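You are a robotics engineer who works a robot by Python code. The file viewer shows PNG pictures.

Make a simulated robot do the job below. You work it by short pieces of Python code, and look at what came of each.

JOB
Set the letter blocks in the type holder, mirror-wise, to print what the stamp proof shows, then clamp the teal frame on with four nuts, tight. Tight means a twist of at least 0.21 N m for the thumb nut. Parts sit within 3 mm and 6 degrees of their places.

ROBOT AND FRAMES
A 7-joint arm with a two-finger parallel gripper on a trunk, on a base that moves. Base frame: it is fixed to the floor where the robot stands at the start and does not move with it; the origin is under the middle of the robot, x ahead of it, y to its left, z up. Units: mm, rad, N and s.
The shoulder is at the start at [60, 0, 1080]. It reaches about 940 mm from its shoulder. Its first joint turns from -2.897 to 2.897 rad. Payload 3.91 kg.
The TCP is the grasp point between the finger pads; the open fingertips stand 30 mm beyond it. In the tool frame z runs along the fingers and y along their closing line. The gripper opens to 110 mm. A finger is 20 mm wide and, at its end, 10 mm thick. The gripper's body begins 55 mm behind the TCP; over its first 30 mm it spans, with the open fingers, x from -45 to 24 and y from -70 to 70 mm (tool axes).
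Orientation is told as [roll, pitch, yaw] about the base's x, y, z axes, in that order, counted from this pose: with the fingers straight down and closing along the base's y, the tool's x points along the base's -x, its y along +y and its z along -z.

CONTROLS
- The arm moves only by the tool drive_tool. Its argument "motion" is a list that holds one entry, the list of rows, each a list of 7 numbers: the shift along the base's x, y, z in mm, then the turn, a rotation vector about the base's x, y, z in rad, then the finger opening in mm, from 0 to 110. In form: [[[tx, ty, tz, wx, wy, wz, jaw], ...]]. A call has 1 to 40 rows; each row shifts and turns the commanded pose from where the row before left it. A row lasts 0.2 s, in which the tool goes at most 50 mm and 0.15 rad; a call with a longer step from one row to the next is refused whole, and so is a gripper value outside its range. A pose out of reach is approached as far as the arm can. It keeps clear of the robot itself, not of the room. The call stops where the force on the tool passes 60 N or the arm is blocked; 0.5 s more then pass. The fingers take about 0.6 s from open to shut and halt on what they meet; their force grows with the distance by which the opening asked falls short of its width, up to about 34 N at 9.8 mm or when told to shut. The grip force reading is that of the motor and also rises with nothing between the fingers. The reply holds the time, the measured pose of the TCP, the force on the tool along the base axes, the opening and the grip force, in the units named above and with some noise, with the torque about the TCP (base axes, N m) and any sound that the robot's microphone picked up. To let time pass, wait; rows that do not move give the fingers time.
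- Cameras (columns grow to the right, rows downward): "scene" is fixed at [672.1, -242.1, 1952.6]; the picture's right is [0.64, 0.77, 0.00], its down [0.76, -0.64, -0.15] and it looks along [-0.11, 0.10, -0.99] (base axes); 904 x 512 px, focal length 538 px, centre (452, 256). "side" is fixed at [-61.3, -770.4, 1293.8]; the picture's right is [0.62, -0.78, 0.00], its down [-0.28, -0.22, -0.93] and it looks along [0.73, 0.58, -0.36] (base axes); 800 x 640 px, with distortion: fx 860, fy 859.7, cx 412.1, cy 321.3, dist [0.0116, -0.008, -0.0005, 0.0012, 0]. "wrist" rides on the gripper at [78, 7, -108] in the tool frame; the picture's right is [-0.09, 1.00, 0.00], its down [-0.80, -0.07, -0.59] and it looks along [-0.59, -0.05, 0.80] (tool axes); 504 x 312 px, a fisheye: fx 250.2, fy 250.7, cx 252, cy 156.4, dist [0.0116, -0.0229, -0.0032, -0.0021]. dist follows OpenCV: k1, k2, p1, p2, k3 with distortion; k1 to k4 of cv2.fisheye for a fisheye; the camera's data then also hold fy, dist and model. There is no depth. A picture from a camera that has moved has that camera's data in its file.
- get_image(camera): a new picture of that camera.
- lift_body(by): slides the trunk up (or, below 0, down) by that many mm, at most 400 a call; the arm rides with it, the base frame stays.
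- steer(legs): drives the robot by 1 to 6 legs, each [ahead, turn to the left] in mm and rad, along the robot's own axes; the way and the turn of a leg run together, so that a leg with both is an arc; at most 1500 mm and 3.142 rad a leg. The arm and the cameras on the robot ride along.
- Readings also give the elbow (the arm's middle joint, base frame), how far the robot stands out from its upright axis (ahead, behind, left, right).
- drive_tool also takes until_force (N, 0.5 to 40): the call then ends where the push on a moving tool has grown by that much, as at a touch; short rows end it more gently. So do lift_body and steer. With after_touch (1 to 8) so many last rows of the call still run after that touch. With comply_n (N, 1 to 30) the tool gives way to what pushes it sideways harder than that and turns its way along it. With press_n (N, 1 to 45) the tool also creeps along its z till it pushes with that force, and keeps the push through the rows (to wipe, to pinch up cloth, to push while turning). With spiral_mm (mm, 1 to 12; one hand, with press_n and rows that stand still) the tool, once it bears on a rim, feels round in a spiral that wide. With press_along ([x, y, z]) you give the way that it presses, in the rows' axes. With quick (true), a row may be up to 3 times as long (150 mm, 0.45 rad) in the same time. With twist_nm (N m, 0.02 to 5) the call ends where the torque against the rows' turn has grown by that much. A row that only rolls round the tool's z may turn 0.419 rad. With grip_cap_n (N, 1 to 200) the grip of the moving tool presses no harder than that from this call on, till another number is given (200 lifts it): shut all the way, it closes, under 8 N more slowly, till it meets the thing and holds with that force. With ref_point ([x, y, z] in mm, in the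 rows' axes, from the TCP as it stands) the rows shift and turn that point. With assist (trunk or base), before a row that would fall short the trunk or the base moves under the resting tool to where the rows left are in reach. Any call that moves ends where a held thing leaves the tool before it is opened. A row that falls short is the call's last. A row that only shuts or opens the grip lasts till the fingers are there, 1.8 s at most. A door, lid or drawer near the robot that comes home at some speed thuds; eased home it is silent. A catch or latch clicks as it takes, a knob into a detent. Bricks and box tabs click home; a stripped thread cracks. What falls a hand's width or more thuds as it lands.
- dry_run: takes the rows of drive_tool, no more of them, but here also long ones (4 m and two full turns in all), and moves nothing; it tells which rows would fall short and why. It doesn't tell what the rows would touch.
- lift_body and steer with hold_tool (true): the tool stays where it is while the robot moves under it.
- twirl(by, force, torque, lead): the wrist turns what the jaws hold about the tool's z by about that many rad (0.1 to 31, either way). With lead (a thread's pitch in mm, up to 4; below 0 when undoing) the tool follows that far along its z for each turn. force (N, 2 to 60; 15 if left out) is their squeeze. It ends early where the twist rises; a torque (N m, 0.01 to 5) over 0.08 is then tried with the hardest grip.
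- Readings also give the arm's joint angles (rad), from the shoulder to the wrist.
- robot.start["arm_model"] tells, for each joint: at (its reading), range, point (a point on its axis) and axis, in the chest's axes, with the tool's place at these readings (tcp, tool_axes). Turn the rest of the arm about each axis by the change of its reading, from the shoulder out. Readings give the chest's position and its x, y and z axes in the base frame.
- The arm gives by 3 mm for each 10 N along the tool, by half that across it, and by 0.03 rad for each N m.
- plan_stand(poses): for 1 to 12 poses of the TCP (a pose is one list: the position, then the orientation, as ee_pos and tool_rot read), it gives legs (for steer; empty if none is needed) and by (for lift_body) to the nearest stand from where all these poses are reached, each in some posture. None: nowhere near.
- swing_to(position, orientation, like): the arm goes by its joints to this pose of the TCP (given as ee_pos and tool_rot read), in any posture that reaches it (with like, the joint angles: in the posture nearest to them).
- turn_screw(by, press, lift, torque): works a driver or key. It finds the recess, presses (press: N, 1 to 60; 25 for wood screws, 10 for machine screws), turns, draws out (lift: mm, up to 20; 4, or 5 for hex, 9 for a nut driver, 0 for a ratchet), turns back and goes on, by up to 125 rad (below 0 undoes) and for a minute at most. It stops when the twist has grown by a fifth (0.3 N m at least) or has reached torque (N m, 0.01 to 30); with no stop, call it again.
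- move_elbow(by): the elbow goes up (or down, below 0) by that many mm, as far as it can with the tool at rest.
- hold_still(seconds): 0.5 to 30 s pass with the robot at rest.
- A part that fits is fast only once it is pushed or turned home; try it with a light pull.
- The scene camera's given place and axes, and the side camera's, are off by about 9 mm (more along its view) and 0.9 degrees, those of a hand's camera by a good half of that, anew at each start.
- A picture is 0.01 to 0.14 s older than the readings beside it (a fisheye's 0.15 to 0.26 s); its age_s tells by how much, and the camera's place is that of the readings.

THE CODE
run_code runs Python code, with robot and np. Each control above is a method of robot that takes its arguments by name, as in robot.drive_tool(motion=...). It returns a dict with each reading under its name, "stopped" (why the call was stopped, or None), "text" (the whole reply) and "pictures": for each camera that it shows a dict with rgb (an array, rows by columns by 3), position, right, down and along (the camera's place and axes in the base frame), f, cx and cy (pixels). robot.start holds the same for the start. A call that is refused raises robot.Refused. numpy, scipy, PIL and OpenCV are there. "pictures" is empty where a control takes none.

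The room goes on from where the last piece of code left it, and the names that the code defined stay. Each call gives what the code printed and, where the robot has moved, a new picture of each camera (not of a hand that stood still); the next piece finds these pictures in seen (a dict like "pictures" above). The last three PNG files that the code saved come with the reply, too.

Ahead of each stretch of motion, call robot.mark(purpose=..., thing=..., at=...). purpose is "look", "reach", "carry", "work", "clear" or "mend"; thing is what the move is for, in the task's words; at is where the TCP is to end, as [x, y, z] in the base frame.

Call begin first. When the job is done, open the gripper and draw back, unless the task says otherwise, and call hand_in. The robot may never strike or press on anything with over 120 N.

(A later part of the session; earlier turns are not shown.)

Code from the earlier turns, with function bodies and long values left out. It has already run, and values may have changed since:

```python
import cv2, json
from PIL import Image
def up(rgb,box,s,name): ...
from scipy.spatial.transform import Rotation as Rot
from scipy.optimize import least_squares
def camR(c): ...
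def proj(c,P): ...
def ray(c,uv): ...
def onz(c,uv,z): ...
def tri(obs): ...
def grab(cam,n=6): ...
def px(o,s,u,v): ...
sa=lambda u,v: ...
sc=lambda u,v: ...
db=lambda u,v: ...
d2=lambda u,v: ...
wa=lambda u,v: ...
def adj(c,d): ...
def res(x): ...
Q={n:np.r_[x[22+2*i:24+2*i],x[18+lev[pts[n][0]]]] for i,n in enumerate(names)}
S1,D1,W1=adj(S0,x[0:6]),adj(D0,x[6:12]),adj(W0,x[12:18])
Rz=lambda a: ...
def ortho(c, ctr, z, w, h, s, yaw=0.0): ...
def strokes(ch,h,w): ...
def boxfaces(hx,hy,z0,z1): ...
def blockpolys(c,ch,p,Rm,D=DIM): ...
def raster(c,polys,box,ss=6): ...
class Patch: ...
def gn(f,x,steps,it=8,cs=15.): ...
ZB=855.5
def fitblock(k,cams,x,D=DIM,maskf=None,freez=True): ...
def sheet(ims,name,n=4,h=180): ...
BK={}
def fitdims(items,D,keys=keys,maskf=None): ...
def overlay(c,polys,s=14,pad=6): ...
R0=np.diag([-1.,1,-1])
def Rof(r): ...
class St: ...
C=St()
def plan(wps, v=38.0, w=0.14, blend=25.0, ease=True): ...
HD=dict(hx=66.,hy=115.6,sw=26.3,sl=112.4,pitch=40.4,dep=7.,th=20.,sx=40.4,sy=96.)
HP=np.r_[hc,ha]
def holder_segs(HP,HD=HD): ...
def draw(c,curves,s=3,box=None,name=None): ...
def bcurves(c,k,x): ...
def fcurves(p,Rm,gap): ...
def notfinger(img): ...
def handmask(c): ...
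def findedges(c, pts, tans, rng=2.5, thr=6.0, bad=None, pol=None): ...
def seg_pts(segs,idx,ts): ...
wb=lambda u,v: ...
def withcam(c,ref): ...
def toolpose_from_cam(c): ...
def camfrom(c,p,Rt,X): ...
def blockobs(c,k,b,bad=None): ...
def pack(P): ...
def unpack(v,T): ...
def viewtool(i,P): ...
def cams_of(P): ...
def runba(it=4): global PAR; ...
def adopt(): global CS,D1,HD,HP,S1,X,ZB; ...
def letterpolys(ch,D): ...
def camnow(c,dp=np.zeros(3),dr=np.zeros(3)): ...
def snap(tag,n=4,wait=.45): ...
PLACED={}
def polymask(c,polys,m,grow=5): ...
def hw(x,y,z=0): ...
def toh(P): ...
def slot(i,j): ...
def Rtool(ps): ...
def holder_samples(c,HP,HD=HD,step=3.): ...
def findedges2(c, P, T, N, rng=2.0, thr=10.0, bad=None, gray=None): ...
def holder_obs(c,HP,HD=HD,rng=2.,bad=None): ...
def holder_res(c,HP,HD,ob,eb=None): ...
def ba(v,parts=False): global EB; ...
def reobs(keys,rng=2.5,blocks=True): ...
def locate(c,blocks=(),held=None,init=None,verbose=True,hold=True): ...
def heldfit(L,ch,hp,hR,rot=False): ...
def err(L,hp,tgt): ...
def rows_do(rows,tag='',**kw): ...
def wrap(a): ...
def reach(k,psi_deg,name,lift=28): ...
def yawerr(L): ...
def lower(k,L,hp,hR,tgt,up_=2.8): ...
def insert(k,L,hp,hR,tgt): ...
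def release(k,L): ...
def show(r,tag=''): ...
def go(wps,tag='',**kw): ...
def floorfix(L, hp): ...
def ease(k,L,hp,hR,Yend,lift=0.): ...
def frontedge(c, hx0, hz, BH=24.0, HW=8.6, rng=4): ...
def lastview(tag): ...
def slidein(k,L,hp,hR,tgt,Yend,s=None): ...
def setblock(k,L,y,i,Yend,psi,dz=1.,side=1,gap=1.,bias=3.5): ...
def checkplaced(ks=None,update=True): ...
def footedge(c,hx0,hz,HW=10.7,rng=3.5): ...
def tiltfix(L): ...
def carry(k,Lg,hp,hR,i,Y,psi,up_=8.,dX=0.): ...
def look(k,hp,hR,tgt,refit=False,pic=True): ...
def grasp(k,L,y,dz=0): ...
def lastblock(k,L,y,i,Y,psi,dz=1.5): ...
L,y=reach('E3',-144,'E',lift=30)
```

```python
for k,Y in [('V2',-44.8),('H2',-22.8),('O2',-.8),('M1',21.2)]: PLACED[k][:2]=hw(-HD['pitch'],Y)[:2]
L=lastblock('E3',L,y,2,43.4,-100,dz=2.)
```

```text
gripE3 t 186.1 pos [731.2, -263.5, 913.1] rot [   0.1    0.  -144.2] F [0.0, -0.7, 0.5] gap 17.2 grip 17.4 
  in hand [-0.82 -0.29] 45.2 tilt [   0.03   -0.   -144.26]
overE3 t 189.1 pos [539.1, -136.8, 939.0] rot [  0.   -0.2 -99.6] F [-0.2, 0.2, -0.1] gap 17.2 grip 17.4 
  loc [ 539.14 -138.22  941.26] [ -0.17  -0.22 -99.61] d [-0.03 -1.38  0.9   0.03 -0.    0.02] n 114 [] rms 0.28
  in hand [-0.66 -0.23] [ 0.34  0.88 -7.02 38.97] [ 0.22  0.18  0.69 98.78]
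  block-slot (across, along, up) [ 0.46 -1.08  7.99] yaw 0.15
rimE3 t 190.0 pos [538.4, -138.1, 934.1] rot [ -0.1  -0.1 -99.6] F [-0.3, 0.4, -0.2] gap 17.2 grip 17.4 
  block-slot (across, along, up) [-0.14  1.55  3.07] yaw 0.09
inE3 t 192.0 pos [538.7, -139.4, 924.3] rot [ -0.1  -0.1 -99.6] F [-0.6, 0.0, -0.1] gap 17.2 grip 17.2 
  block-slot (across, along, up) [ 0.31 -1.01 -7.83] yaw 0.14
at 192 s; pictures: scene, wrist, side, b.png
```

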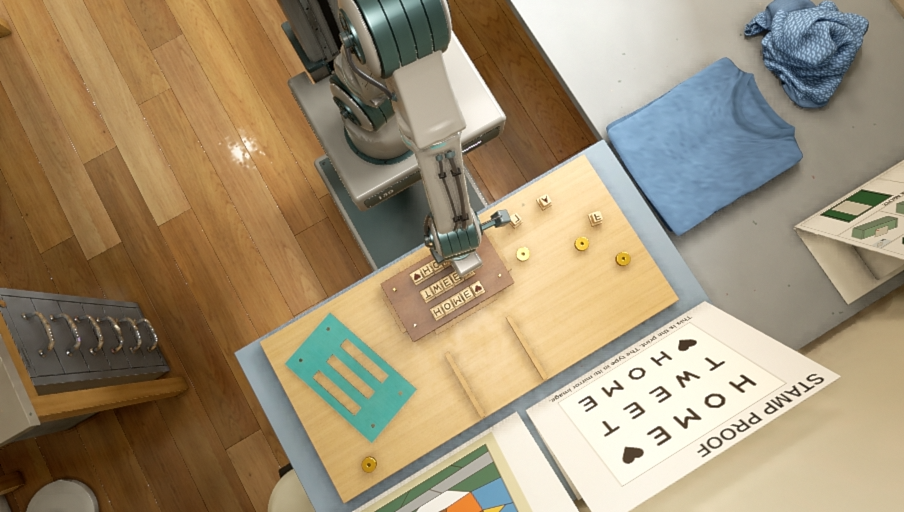

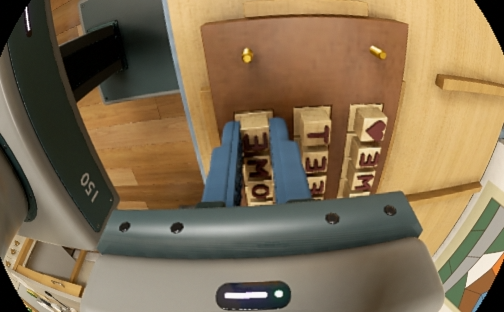

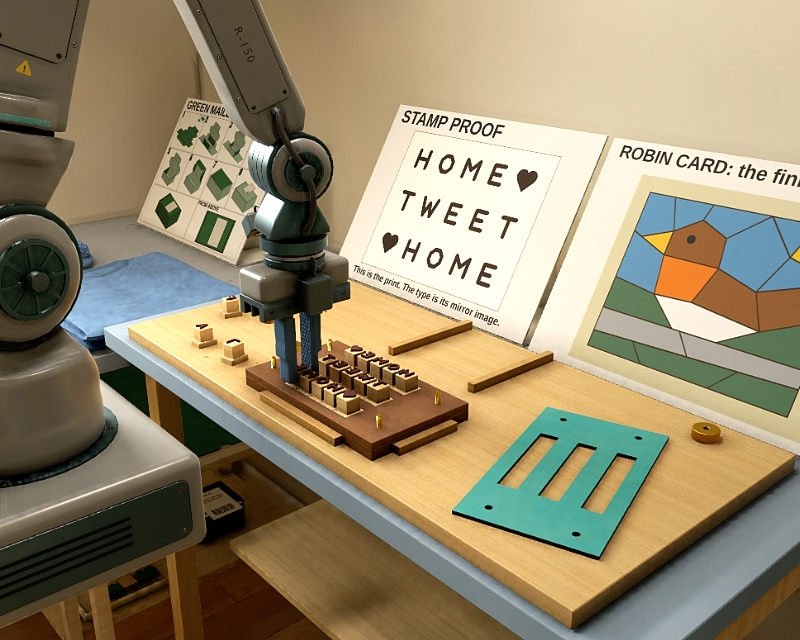

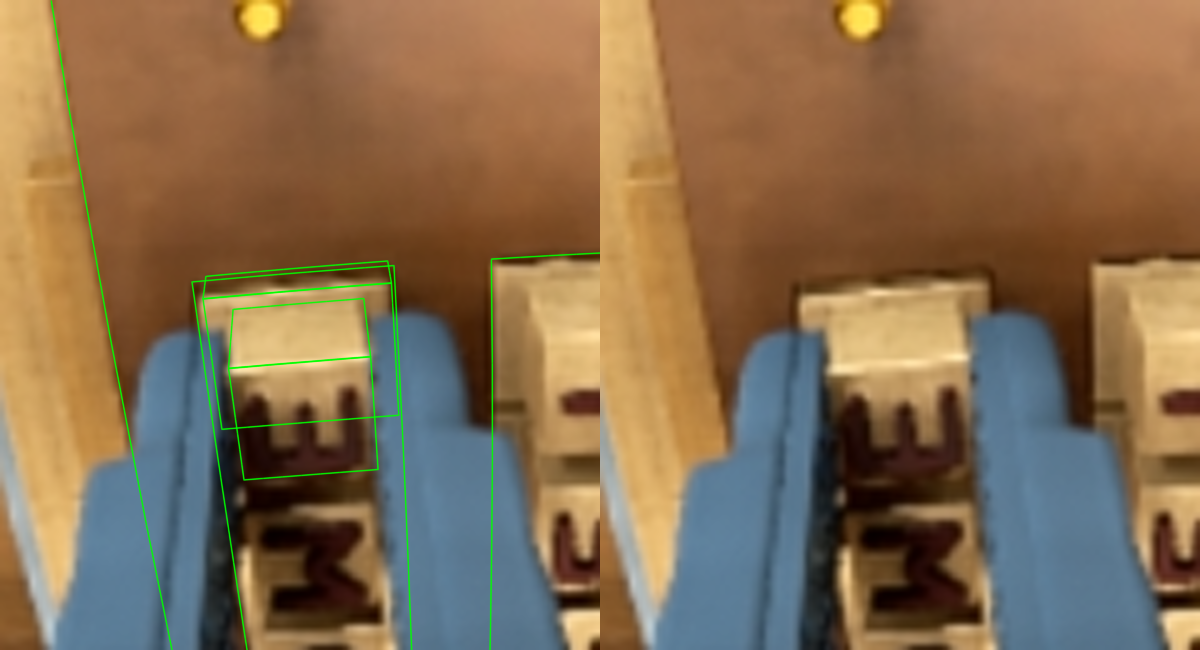

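```python
FD=dict(hx=66.,hy=114.6,sw=19.4,sl=111.,pitch=39.9)
def frame_segs(p,Rm,FD=FD):
    S=[]
    def rect(cx,a,b,kind,sg):
        for n,u,v in [((1,0),(cx+a,-b),(cx+a,b)),((-1,0),(cx-a,-b),(cx-a,b)),((0,1),(cx-a,b),(cx+a,b)),((0,-1),(cx-a,-b),(cx+a,-b))]:
            S.append((kind,Rm@np.array([*n,0.])*sg,Rm@np.array([*u,0.])+p,Rm@np.array([*v,0.])+p))
    rect(0,FD['hx'],FD['hy'],'out',1)
    for i in (-1,0,1): rect(i*FD['pitch'],FD['sw']/2,FD['sl']/2,'win',-1)
    return S   # normals point away from the teal
def tealmask(c):
    i=c['rgb'].astype(int); return (i[...,1]>i[...,0]+12)&(i[...,1]>i[...,2]-6)&(i[...,1]>45)
def frame_obs(c,p,Rm,FD=FD,rng=2.,bad=None,step=3.):
    sg=frame_segs(p,Rm,FD); idx=[];ts=[];wall=[]
    for i,(k,n,u,v) in enumerate(sg):
        Ln=np.linalg.norm(v-u); t=np.arange(2.5,Ln-2.4,step)/Ln; P=u+np.outer(t,v-u)
        face=(c['position']-P)@n; a=proj(c,P); tt=proj(c,P+(v-u)/Ln)-a; tt/=np.linalg.norm(tt,axis=1)[:,None]
        dd=proj(c,P-4*Rm[:,2])-a; sl=np.abs(dd[:,0]*tt[:,1]-dd[:,1]*tt[:,0])
        keep=((face<0)|(sl>1.2))&((P-c['position'])@c['along']>20); idx+=[i]*keep.sum(); ts+=list(t[keep]); wall+=list(face[keep]>0)
    idx=np.array(idx,int);ts=np.array(ts);wall=np.array(wall); P,T=seg_pts(sg,idx,ts); N=np.array([s[1] for s in sg])[idx]
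    f=c['rgb'].astype(float); out=[]
    for m,gray,sn in [(wall,f@[.0,.7,.3],-1),(~wall,f[...,0]-.5*f[...,1]-.2*f[...,2],1)]:
        if m.sum()==0: continue
        j,uv,n,g=findedges2(c,P[m],T[m],N[m]*sn,rng,thr=7,bad=bad,gray=gray); out.append((idx[m][j],ts[m][j],uv,n,wall[m][j]))
    return [np.concatenate(a) for a in zip(*out)]
def frame_res(c,p,Rm,FD,ob):
    P,T=seg_pts(frame_segs(p,Rm,FD),ob[0],ob[1]); return np.sum((proj(c,P)-ob[2])*ob[3],1)
fcn=np.mean([Q[k] for k in ['f1','f2','f3','f4']],0); v=Q['f2']-Q['f1']+Q['f3']-Q['f4']; FP=np.r_[fcn,np.arctan2(v[1],v[0])-np.pi/2]
s_=withcam(grab('scene',6),S1); d_=withcam(grab('side',6),D1)
fk=list(FD)
for rng in (2.5,1.5):
    obs=[frame_obs(c,FP[:3],Rz(FP[3]),FD,rng) for c in (s_,d_)]
    s=least_squares(lambda y:np.concatenate([frame_res(c,y[:3],Rz(y[3]),dict(zip(fk,y[4:])),ob)/.3 for c,ob in zip((s_,d_),obs)]),np.r_[FP,list(FD.values())],loss='soft_l1',x_scale='jac')
    FP=s.x[:4]; FD.update(zip(fk,s.x[4:])); print(FP*[1,1,1,57.3],s.x[4:],np.std(s.fun)*.3,[len(o[0]) for o in obs])
for k in ['o1','o2','o3','o4']: print(Rz(-FP[3])@(Q[k]-FP[:3]))
for k in ['n1','n2','n3','n4']: print(k,Q[k])
Image.fromarray(np.vstack([ortho(d_,FP[:2],FP[2],250,150,6,FP[3]),])).save('a.png')
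```

```text
[ 587.02 -449.75  871.88  -80.61] [ 65.83 114.66  19.78 110.54  39.92] 0.14071520528133086 [241, 482]
[ 587.01 -449.75  871.88  -80.61] [ 65.83 114.66  19.78 110.54  39.92] 0.14308840550587096 [241, 482]
[-39.86 -95.06   0.4 ]
[-39.85  94.48   0.4 ]
[39.82 94.26  0.4 ]
[ 39.84 -95.11   0.4 ]
n1 [622.91 -36.41 879.91]
n2 [682.53  66.91 879.91]
n3 [757.49 108.33 879.91]
n4 [ 736.18 -523.31  879.91]
at 192 s; pictures: a.png
```

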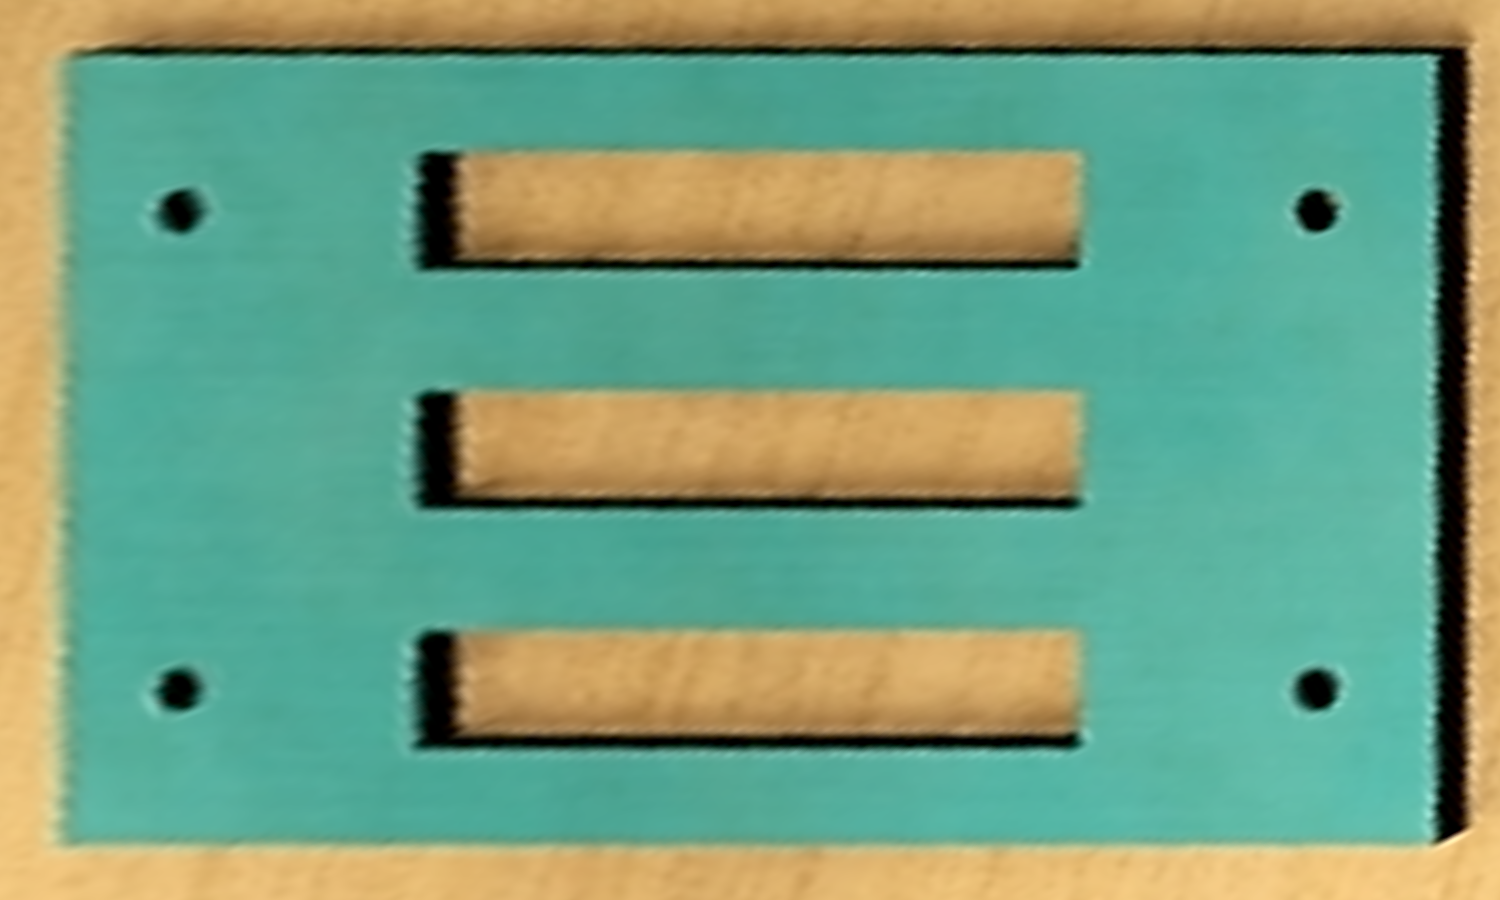

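```python
release('E3',L)
ps=FP[3]+np.pi/2; hov=np.r_[FP[:2],FP[2]+30+14]
robot.mark(purpose='reach',thing='teal frame',at=[float(FP[0]),float(FP[1]),float(ZB+30)])
z=C.p[2]+30
r=go([((*C.p[:2],z),C.yaw,26),((*hov[:2],z-6),ps,70),(hov,ps,70)],'hoverF',v=36,blend=14)
c=snap('hoverF')
def fingermask(c,gap):
    ct=camfrom(c,np.zeros(3),np.eye(3),X); m=np.zeros((312,504),np.uint8)
    for sg in (1,-1):
        for (y0,y1,z0,z1) in [(0,11,5,30.5),(0,16,-55,10)]:
            V=np.array([[x_,sg*(gap/2+y_),z_] for x_ in (-10.5,10.5) for y_ in (y0,y1) for z_ in np.linspace(z0,z1,4)])
            cv2.fillConvexPoly(m,cv2.convexHull(np.round(proj(ct,V)).astype(np.int32)),1)
    m[186:]=1; yy,xx=np.mgrid[:312,:504]; m[np.hypot(xx-252,yy-156)>255]=1
    return cv2.dilate(m,np.ones((7,7),np.uint8))>0
def framefit(c,gap,p,Rm,free='xyzw',dims=False):
    # frame pose in the tool frame
    ct=camfrom(c,np.zeros(3),np.eye(3),X); bad=fingermask(c,gap); fd=dict(FD)
    for rng in (5,3,1.5,1.5):
        ob=frame_obs(ct,p,Rm,fd,rng,bad)
        sg=np.r_[5,5,5,(.003 if free=='xyzw' else .05),(.003 if free=='xyzw' else .05),.05]
        def f(y):
            d2=dict(fd,sw=y[6],sl=y[7]) if dims else fd
            return np.r_[frame_res(ct,p+y[:3],Rot.from_rotvec(y[3:6]).as_matrix()@Rm,d2,ob)/.4,y[:6]/sg]
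        s=least_squares(f,np.r_[np.zeros(6),[fd['sw'],fd['sl']] if dims else []],loss='soft_l1',x_scale='jac')
        p=p+s.x[:3]; Rm=Rot.from_rotvec(s.x[3:6]).as_matrix()@Rm
        if dims: fd.update(sw=s.x[6],sl=s.x[7])
    print('  frame in tool',p,np.degrees(Rot.from_matrix(Rm@(R0.T@Rz(-np.pi/2)).T).as_rotvec()),'n',len(ob[0]),'rms',round(float(np.std(s.fun[:-6])*.4),2),(fd['sw'],fd['sl']) if dims else '')
    return p,Rm,ct,ob
p0,Rt0=toolpose_from_cam(c)
fp,fR,ct,ob=framefit(c,r['finger_gap'],Rt0.T@(FP[:3]-p0),Rt0.T@Rz(FP[3]),dims=True)
print('by reading',Rt0.T@(FP[:3]-p0))
im=draw(ct,[[u,v] for k,n,u,v in frame_segs(fp,fR)],4,(60,0,460,210),'a.png')
checkplaced()
```

```text
open t 192.6 pos [538.8, -139.3, 924.3] rot [ -0.1  -0.1 -99.6] F [0.6, 0.5, -0.6] gap 26.0 grip 0.0 
hoverF t 196.6 pos [585.6, -450.6, 913.9] rot [0.1 0.1 9.6] F [-0.4, 0.0, 0.0] gap 69.3 grip 0.2 
  frame in tool [ 0.62 -1.06 40.71] [-0.05 -0.26  0.14] n 192 rms 0.19 (np.float64(19.811518755736678), np.float64(110.41608744615317))
by reading [-0.08  0.15 41.87]
H1 40.6/-44.5 (was -44.6) e17; O1 40.8/-22.6 (was -22.5) e20; M2 40.6/-0.6 (was -0.7) e19; E4 40.3/21.9 (was 21.9) e15; V1 40.4/45.1 (was 44.7) e16; T2 0.8/-44.5 (was -44.9) e15; W 0.9/-22.6 (was -23.1) e18; E1 0.8/-0.3 (was -0.3) e17; E2 0.4/21.4 (was 21.5) e16; T1 0.3/44.6 (was 43.8) e17; V2 -38.9/-44.7 (was -44.8) e15; H2 -39.4/-22.4 (was -22.8) e17; O2 -38.8/-0.3 (was -0.8) e20; M1 -39.6/21.5 (was 21.2) e17; E3 -38.9/44.1 (was 42.4) e17
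at 197 s; pictures: scene, wrist, side, a.png, c.png
```

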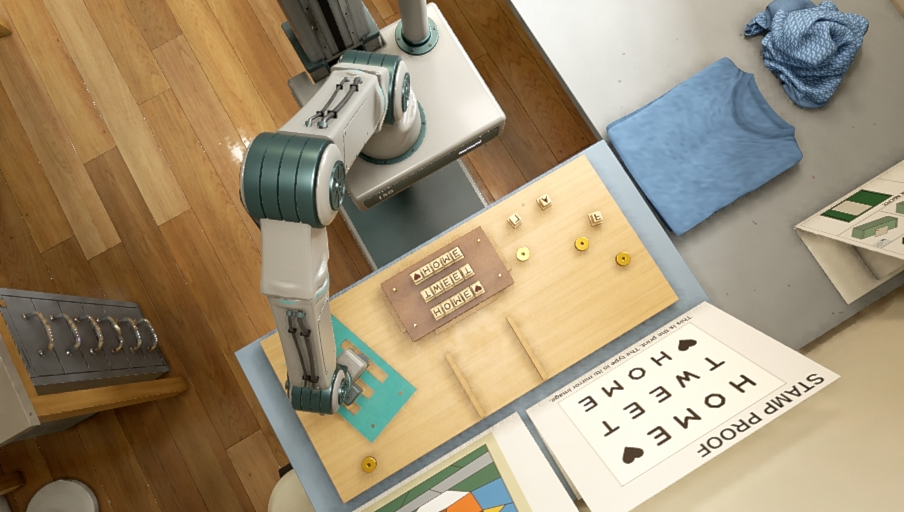

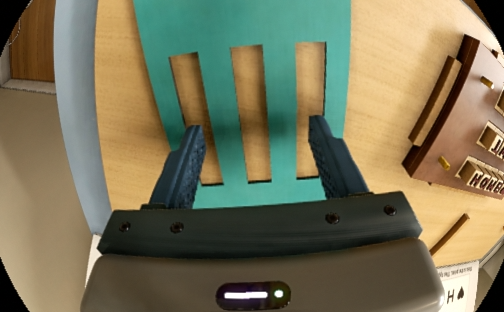

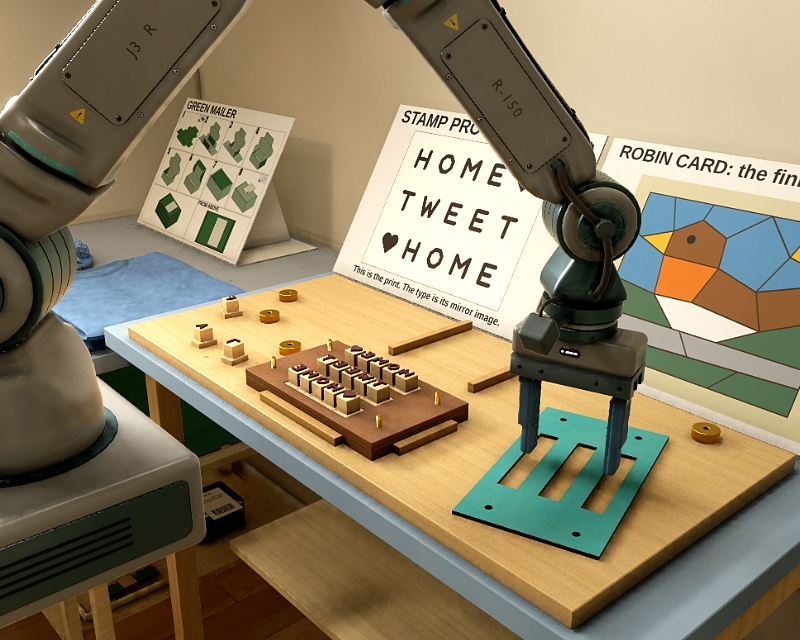

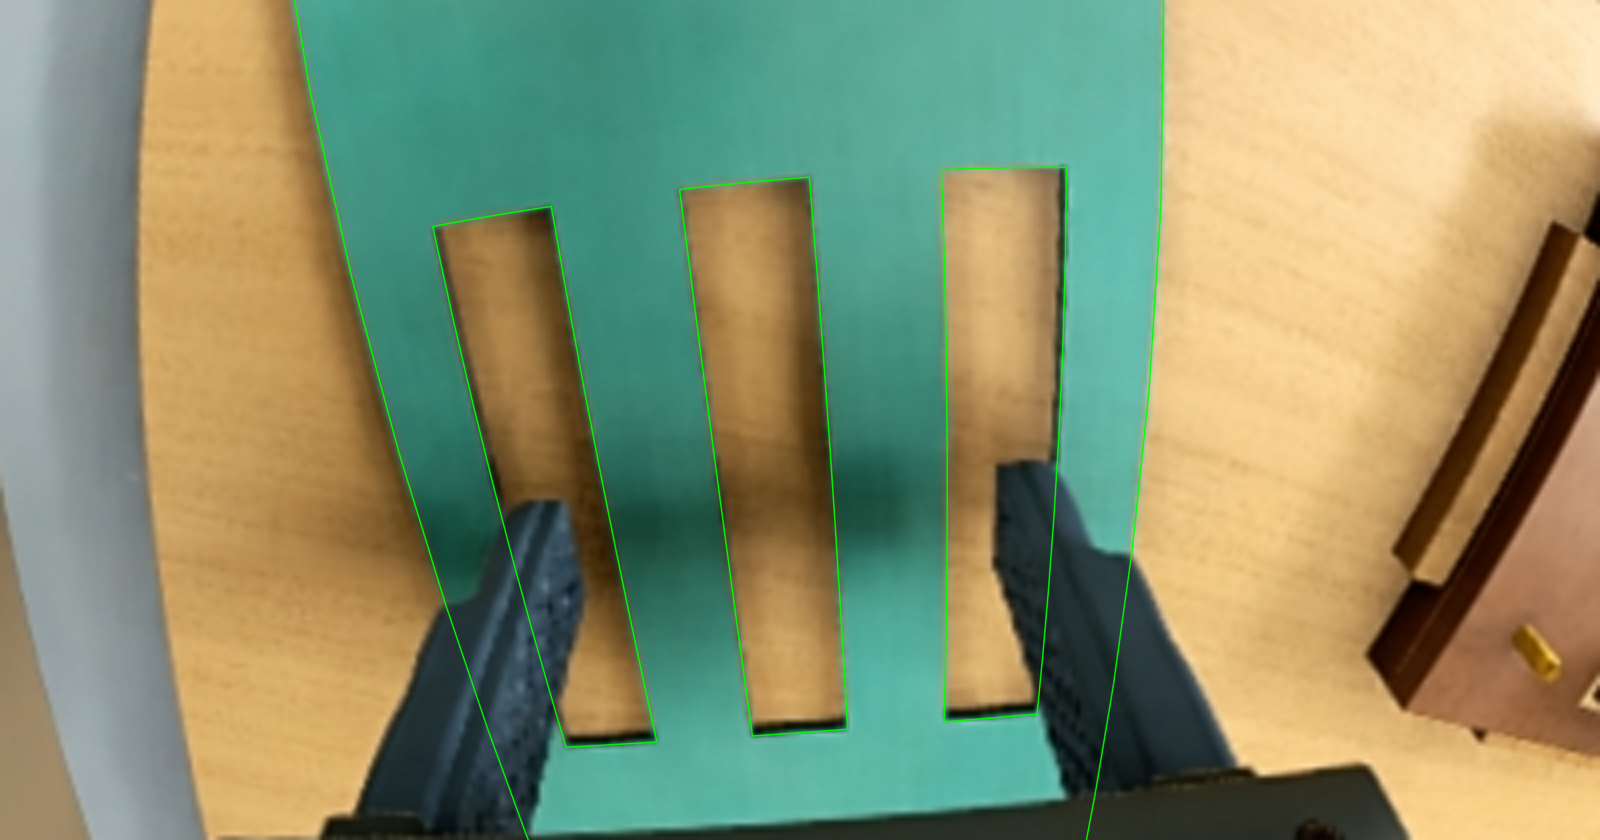

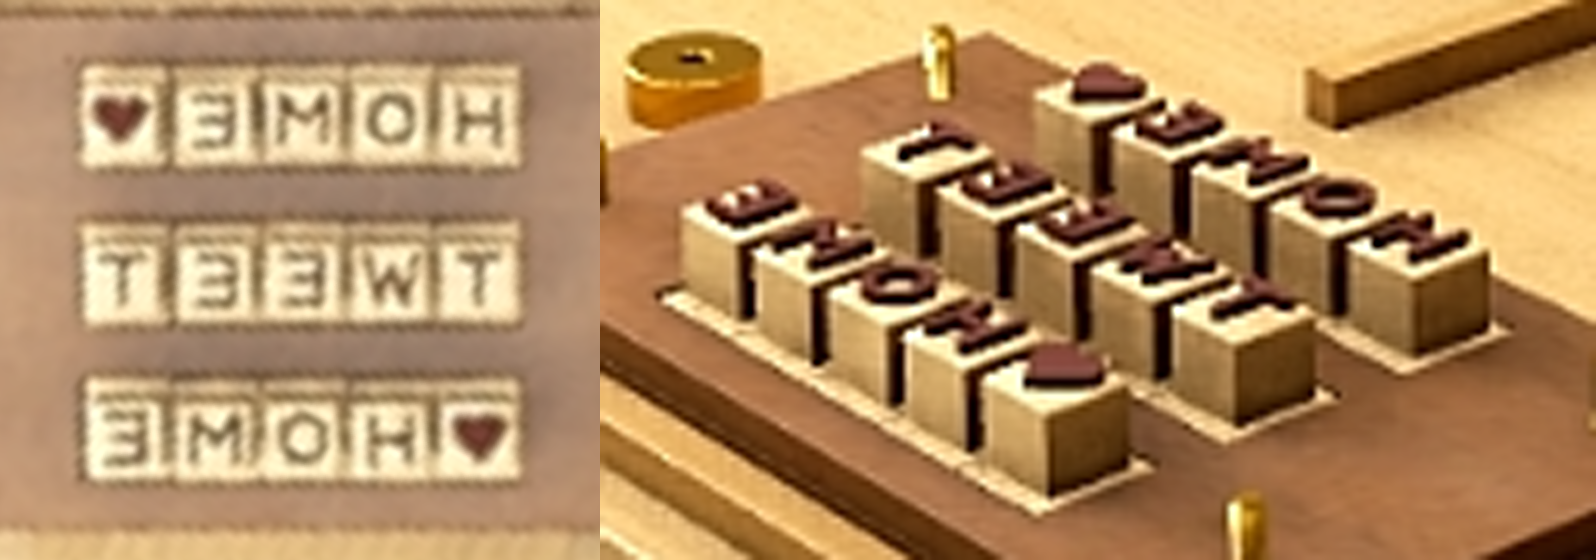

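```python
Rt=Rof(r); d=Rt@np.r_[fp[:2],0]
r=rows_do([[d[0],d[1],-4,0,0,0,70],[0,0,-4,0,0,0,70]]+[[0,0,-1.5,0,0,0,70]]*6,'touchF',until_force=3)
c=snap('touchF',3); fp2,fR2,ct,ob=framefit(c,r['finger_gap'],fp-np.r_[fp[:2],13.5],fR)
if r['stopped'] and fp2[2]<28.5:
    r=rows_do([[0,0,0,0,0,0,50]],'gripF')
    c=snap('heldF',4); fp2,fR2,ct,ob=framefit(c,r['finger_gap'],fp2,fR2)
im=draw(ct,[[u,v] for k,n,u,v in frame_segs(fp2,fR2)],4,(60,0,460,210),'a.png')
```

```text
touchF t 198.4 pos [585.9, -450.2, 898.1] rot [0.1 0.1 9.6] F [0.1, 0.4, 0.0] gap 69.3 grip 0.0 
  frame in tool [ 0.51 -0.4  28.09] [-0.27 -0.05  0.24] n 174 rms 0.23
at 198 s; pictures: scene, wrist, side, a.png
```

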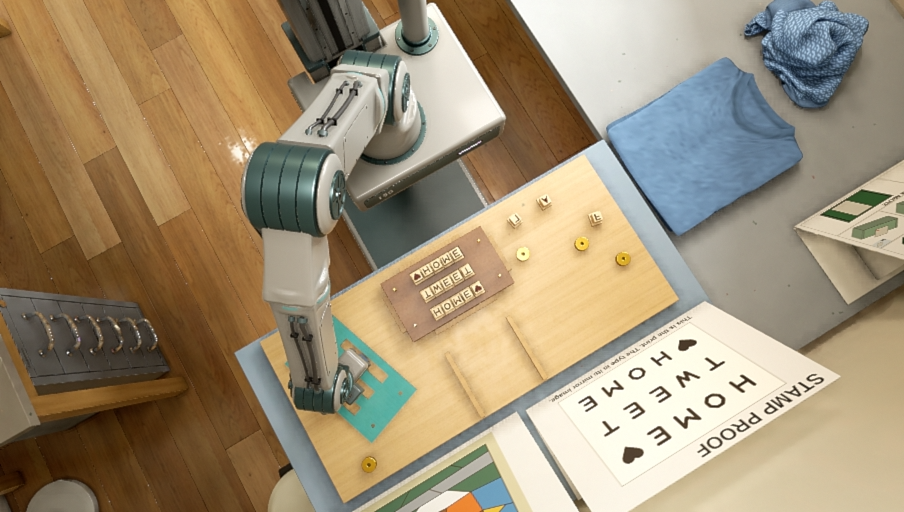

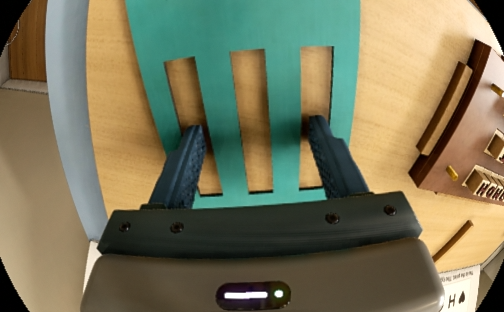

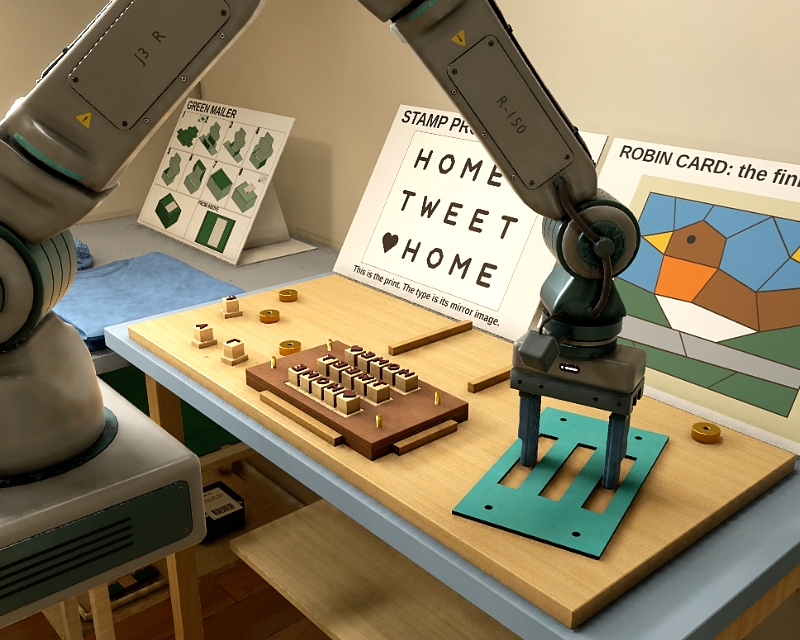

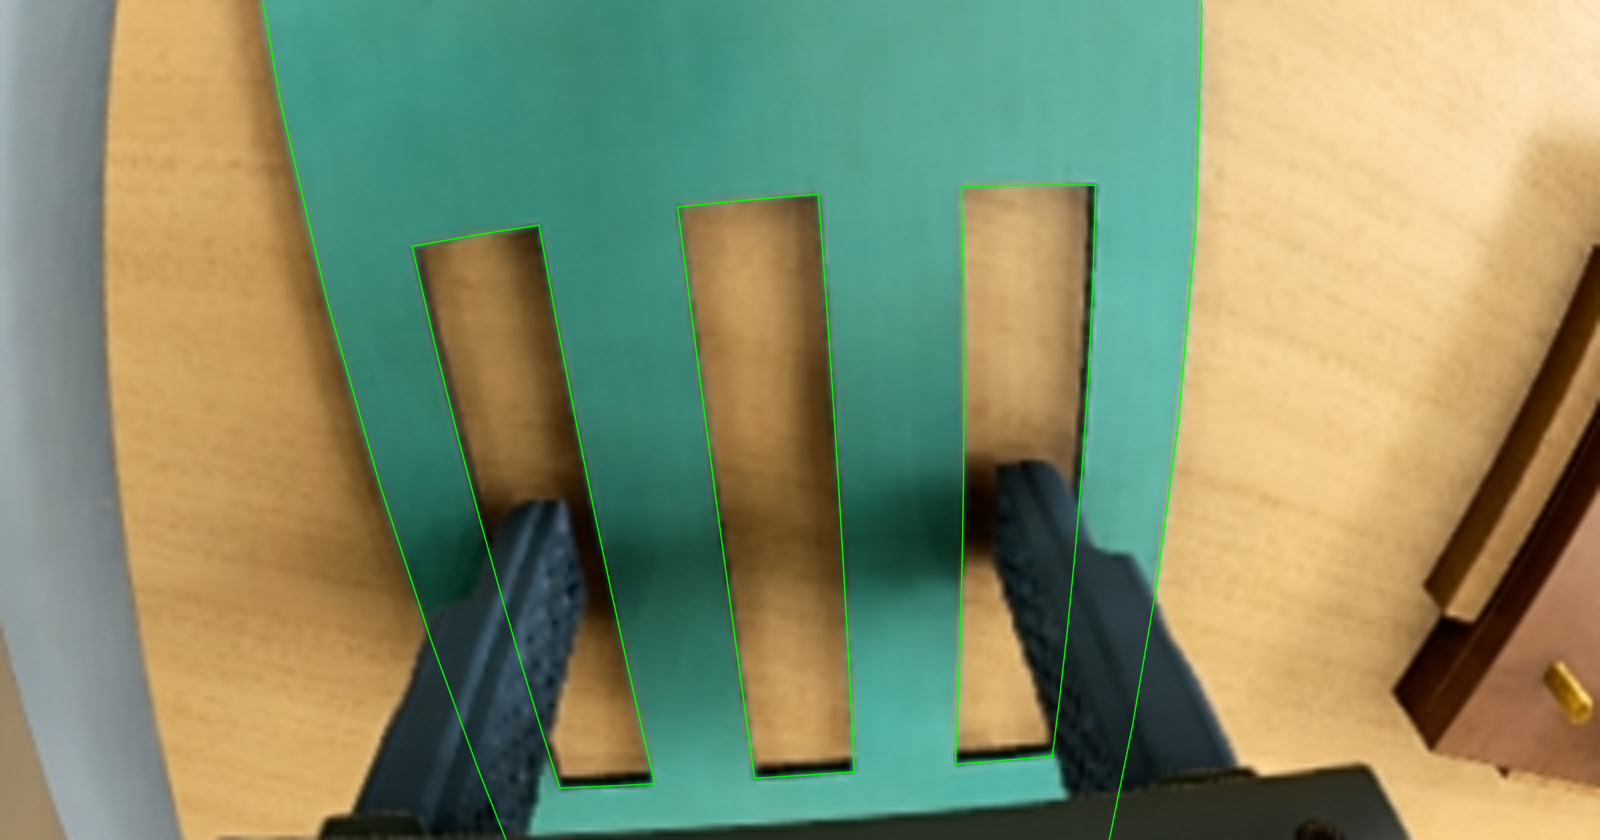

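```python
r=rows_do([[0,0,-1,0,0,0,70]]*6,'touchF',until_force=3)
c=snap('touchF',3); fp2,fR2,ct,ob=framefit(c,r['finger_gap'],fp2-[0,0,1],fR2)
if r['stopped']:
    r=rows_do([[0,0,0,0,0,0,50]],'gripF')
    c=snap('heldF',4); fp2,fR2,ct,ob=framefit(c,r['finger_gap'],fp2,fR2)
im=draw(ct,[[u,v] for k,n,u,v in frame_segs(fp2,fR2)],4,(60,0,460,210),'a.png')
```

```text
touchF t 199.3 pos [585.9, -450.2, 897.9] rot [0.1 0.1 9.6] F [0.5, -0.1, 0.3] gap 69.3 grip 0.1 STOP stopped in row 2: the force on the tool changed by as much as was asked; the commanded pose now lies on the row's line, as far along as the tool got
  frame in tool [ 0.6  -0.35 26.49] [-0.28  0.03  0.25] n 172 rms 0.23 
gripF t 199.9 pos [586.0, -450.5, 897.9] rot [0.1 0.1 9.6] F [1.0, -1.1, 0.2] gap 59.5 grip 30.0 
  frame in tool [ 0.61 -0.13 26.51] [-0.27 -0.03  0.25] n 158 rms 0.19
at 200 s; pictures: scene, wrist, side, a.png
```

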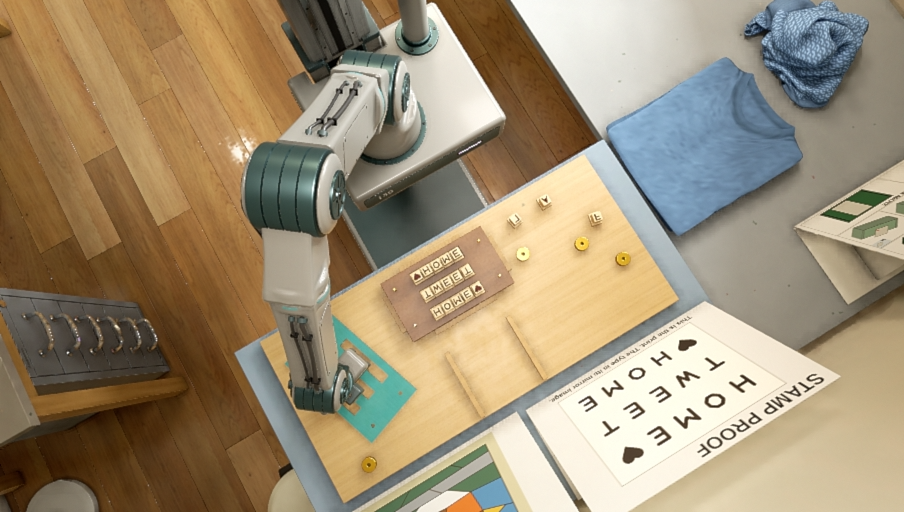

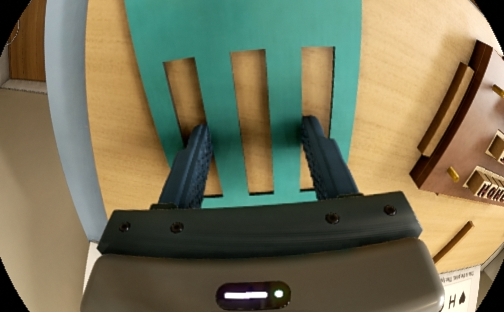

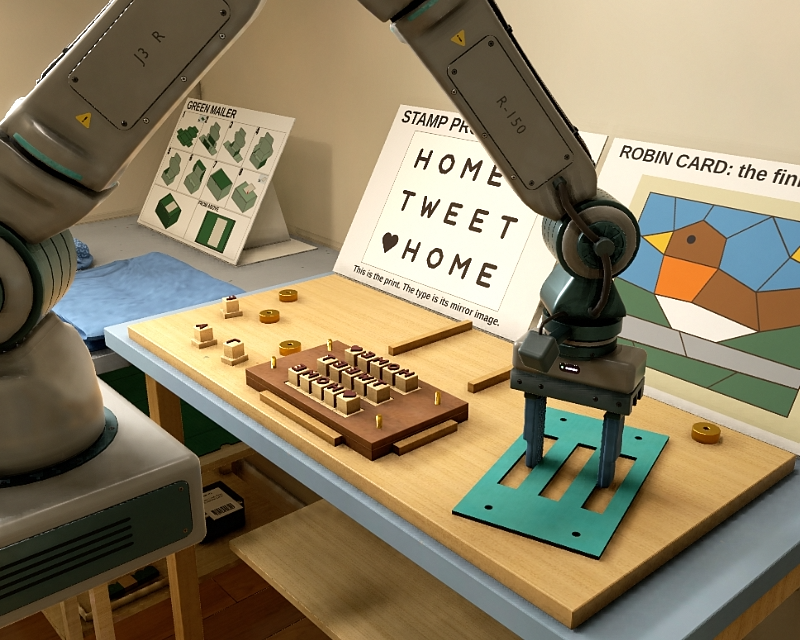

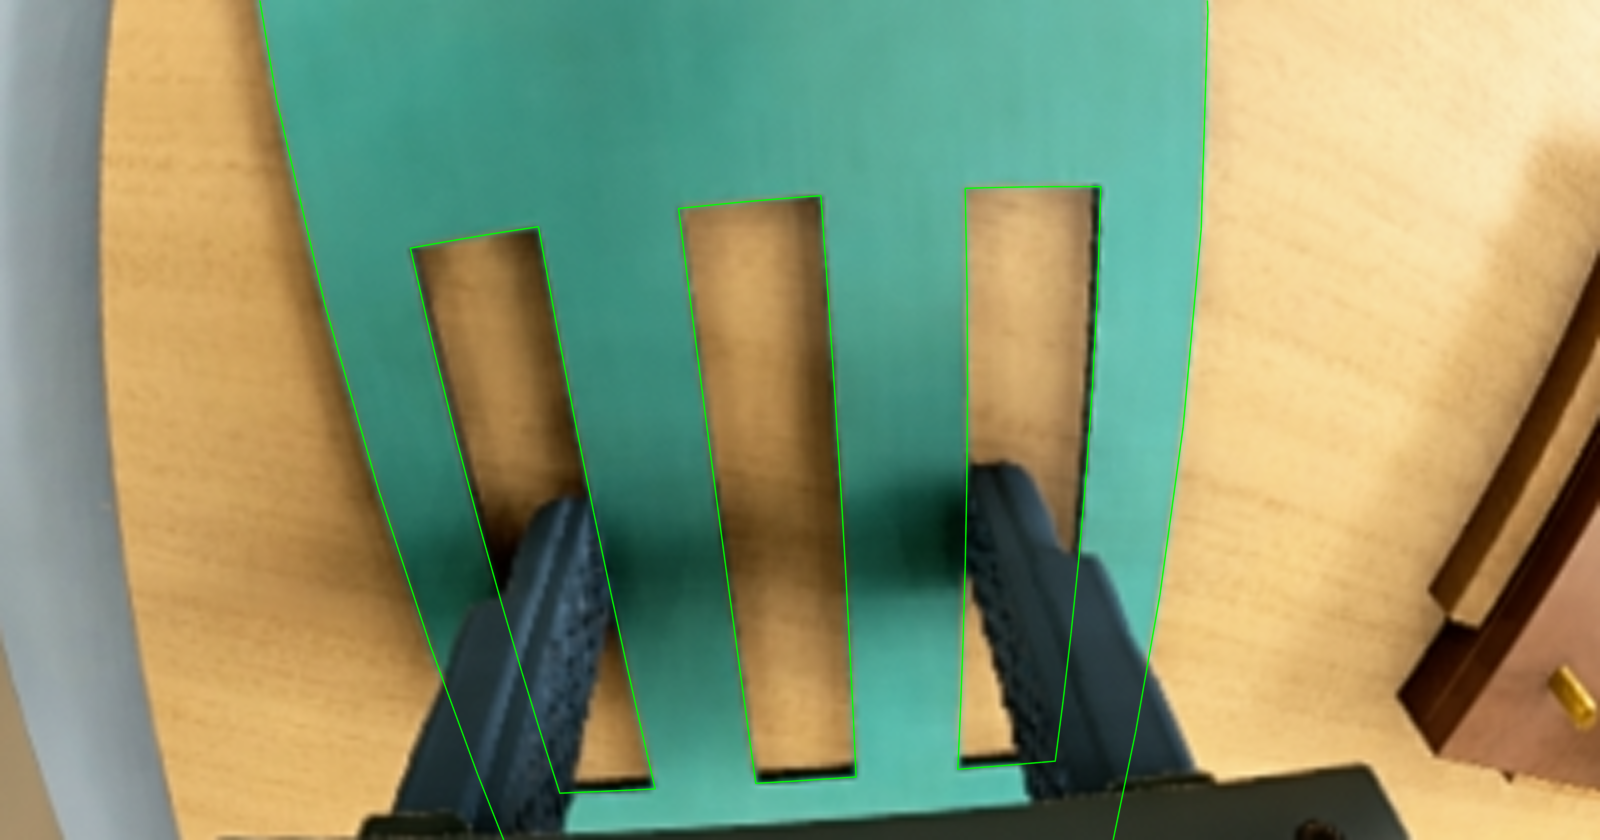

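```python
fp,fR=fp2.copy(),fR2.copy()
yawrel=np.arctan2((R0@fR)[1,0],(R0@fR)[0,0])   # frame's x axis when the tool's yaw is 0
ps=wrap(HP[3]-yawrel); print(np.degrees(ps))
tg=np.r_[HP[:2]-(Rtool(ps)@fp)[:2],943.]
robot.mark(purpose='carry',thing='teal frame',at=[float(tg[0]),float(tg[1]),938.])
C.p=np.r_[FP[:2]-(Rof(r)@fp)[:2],FP[2]+fp[2]]; C.yaw=FP[3]-yawrel; print(C.p,np.degrees(C.yaw))
rows=[[0,0,3,0,0,0,50],[0,0,7,0,0,0,50]]; C.p[2]+=10; C.jaw=50
rr,end=plan([((*C.p[:2],958),C.yaw,50),((*tg[:2],958),ps,50),(tg+[0,0,5],ps,50)],v=24,w=.1,blend=10)
r=rows_do(rows+rr+[[0,0,-3,0,0,0,50],[0,0,-2,0,0,0,50]],'overF')
c=snap('overF',5); fp2,fR2,ct,ob=framefit(c,r['finger_gap'],fp,fR,free='all')
draw(c,[],4,(60,0,460,210),'a.png');
d_=withcam(grab('side',5),D1); draw(d_,[],6,(230,320,490,470),'b.png');
```

```text
80.4941437028227
[ 587.65 -449.54  898.39] 9.647182524583437
overF t 204.4 pos [568.2, -189.2, 942.7] rot [-0.1  0.2 80.2] F [0.0, 0.1, -0.7] gap 59.5 grip 30.0 
  frame in tool [-0.    0.01 26.72] [-0.01 -0.07  0.23] n 152 rms 0.36
at 204 s; pictures: scene, wrist, side, a.png, b.png
```

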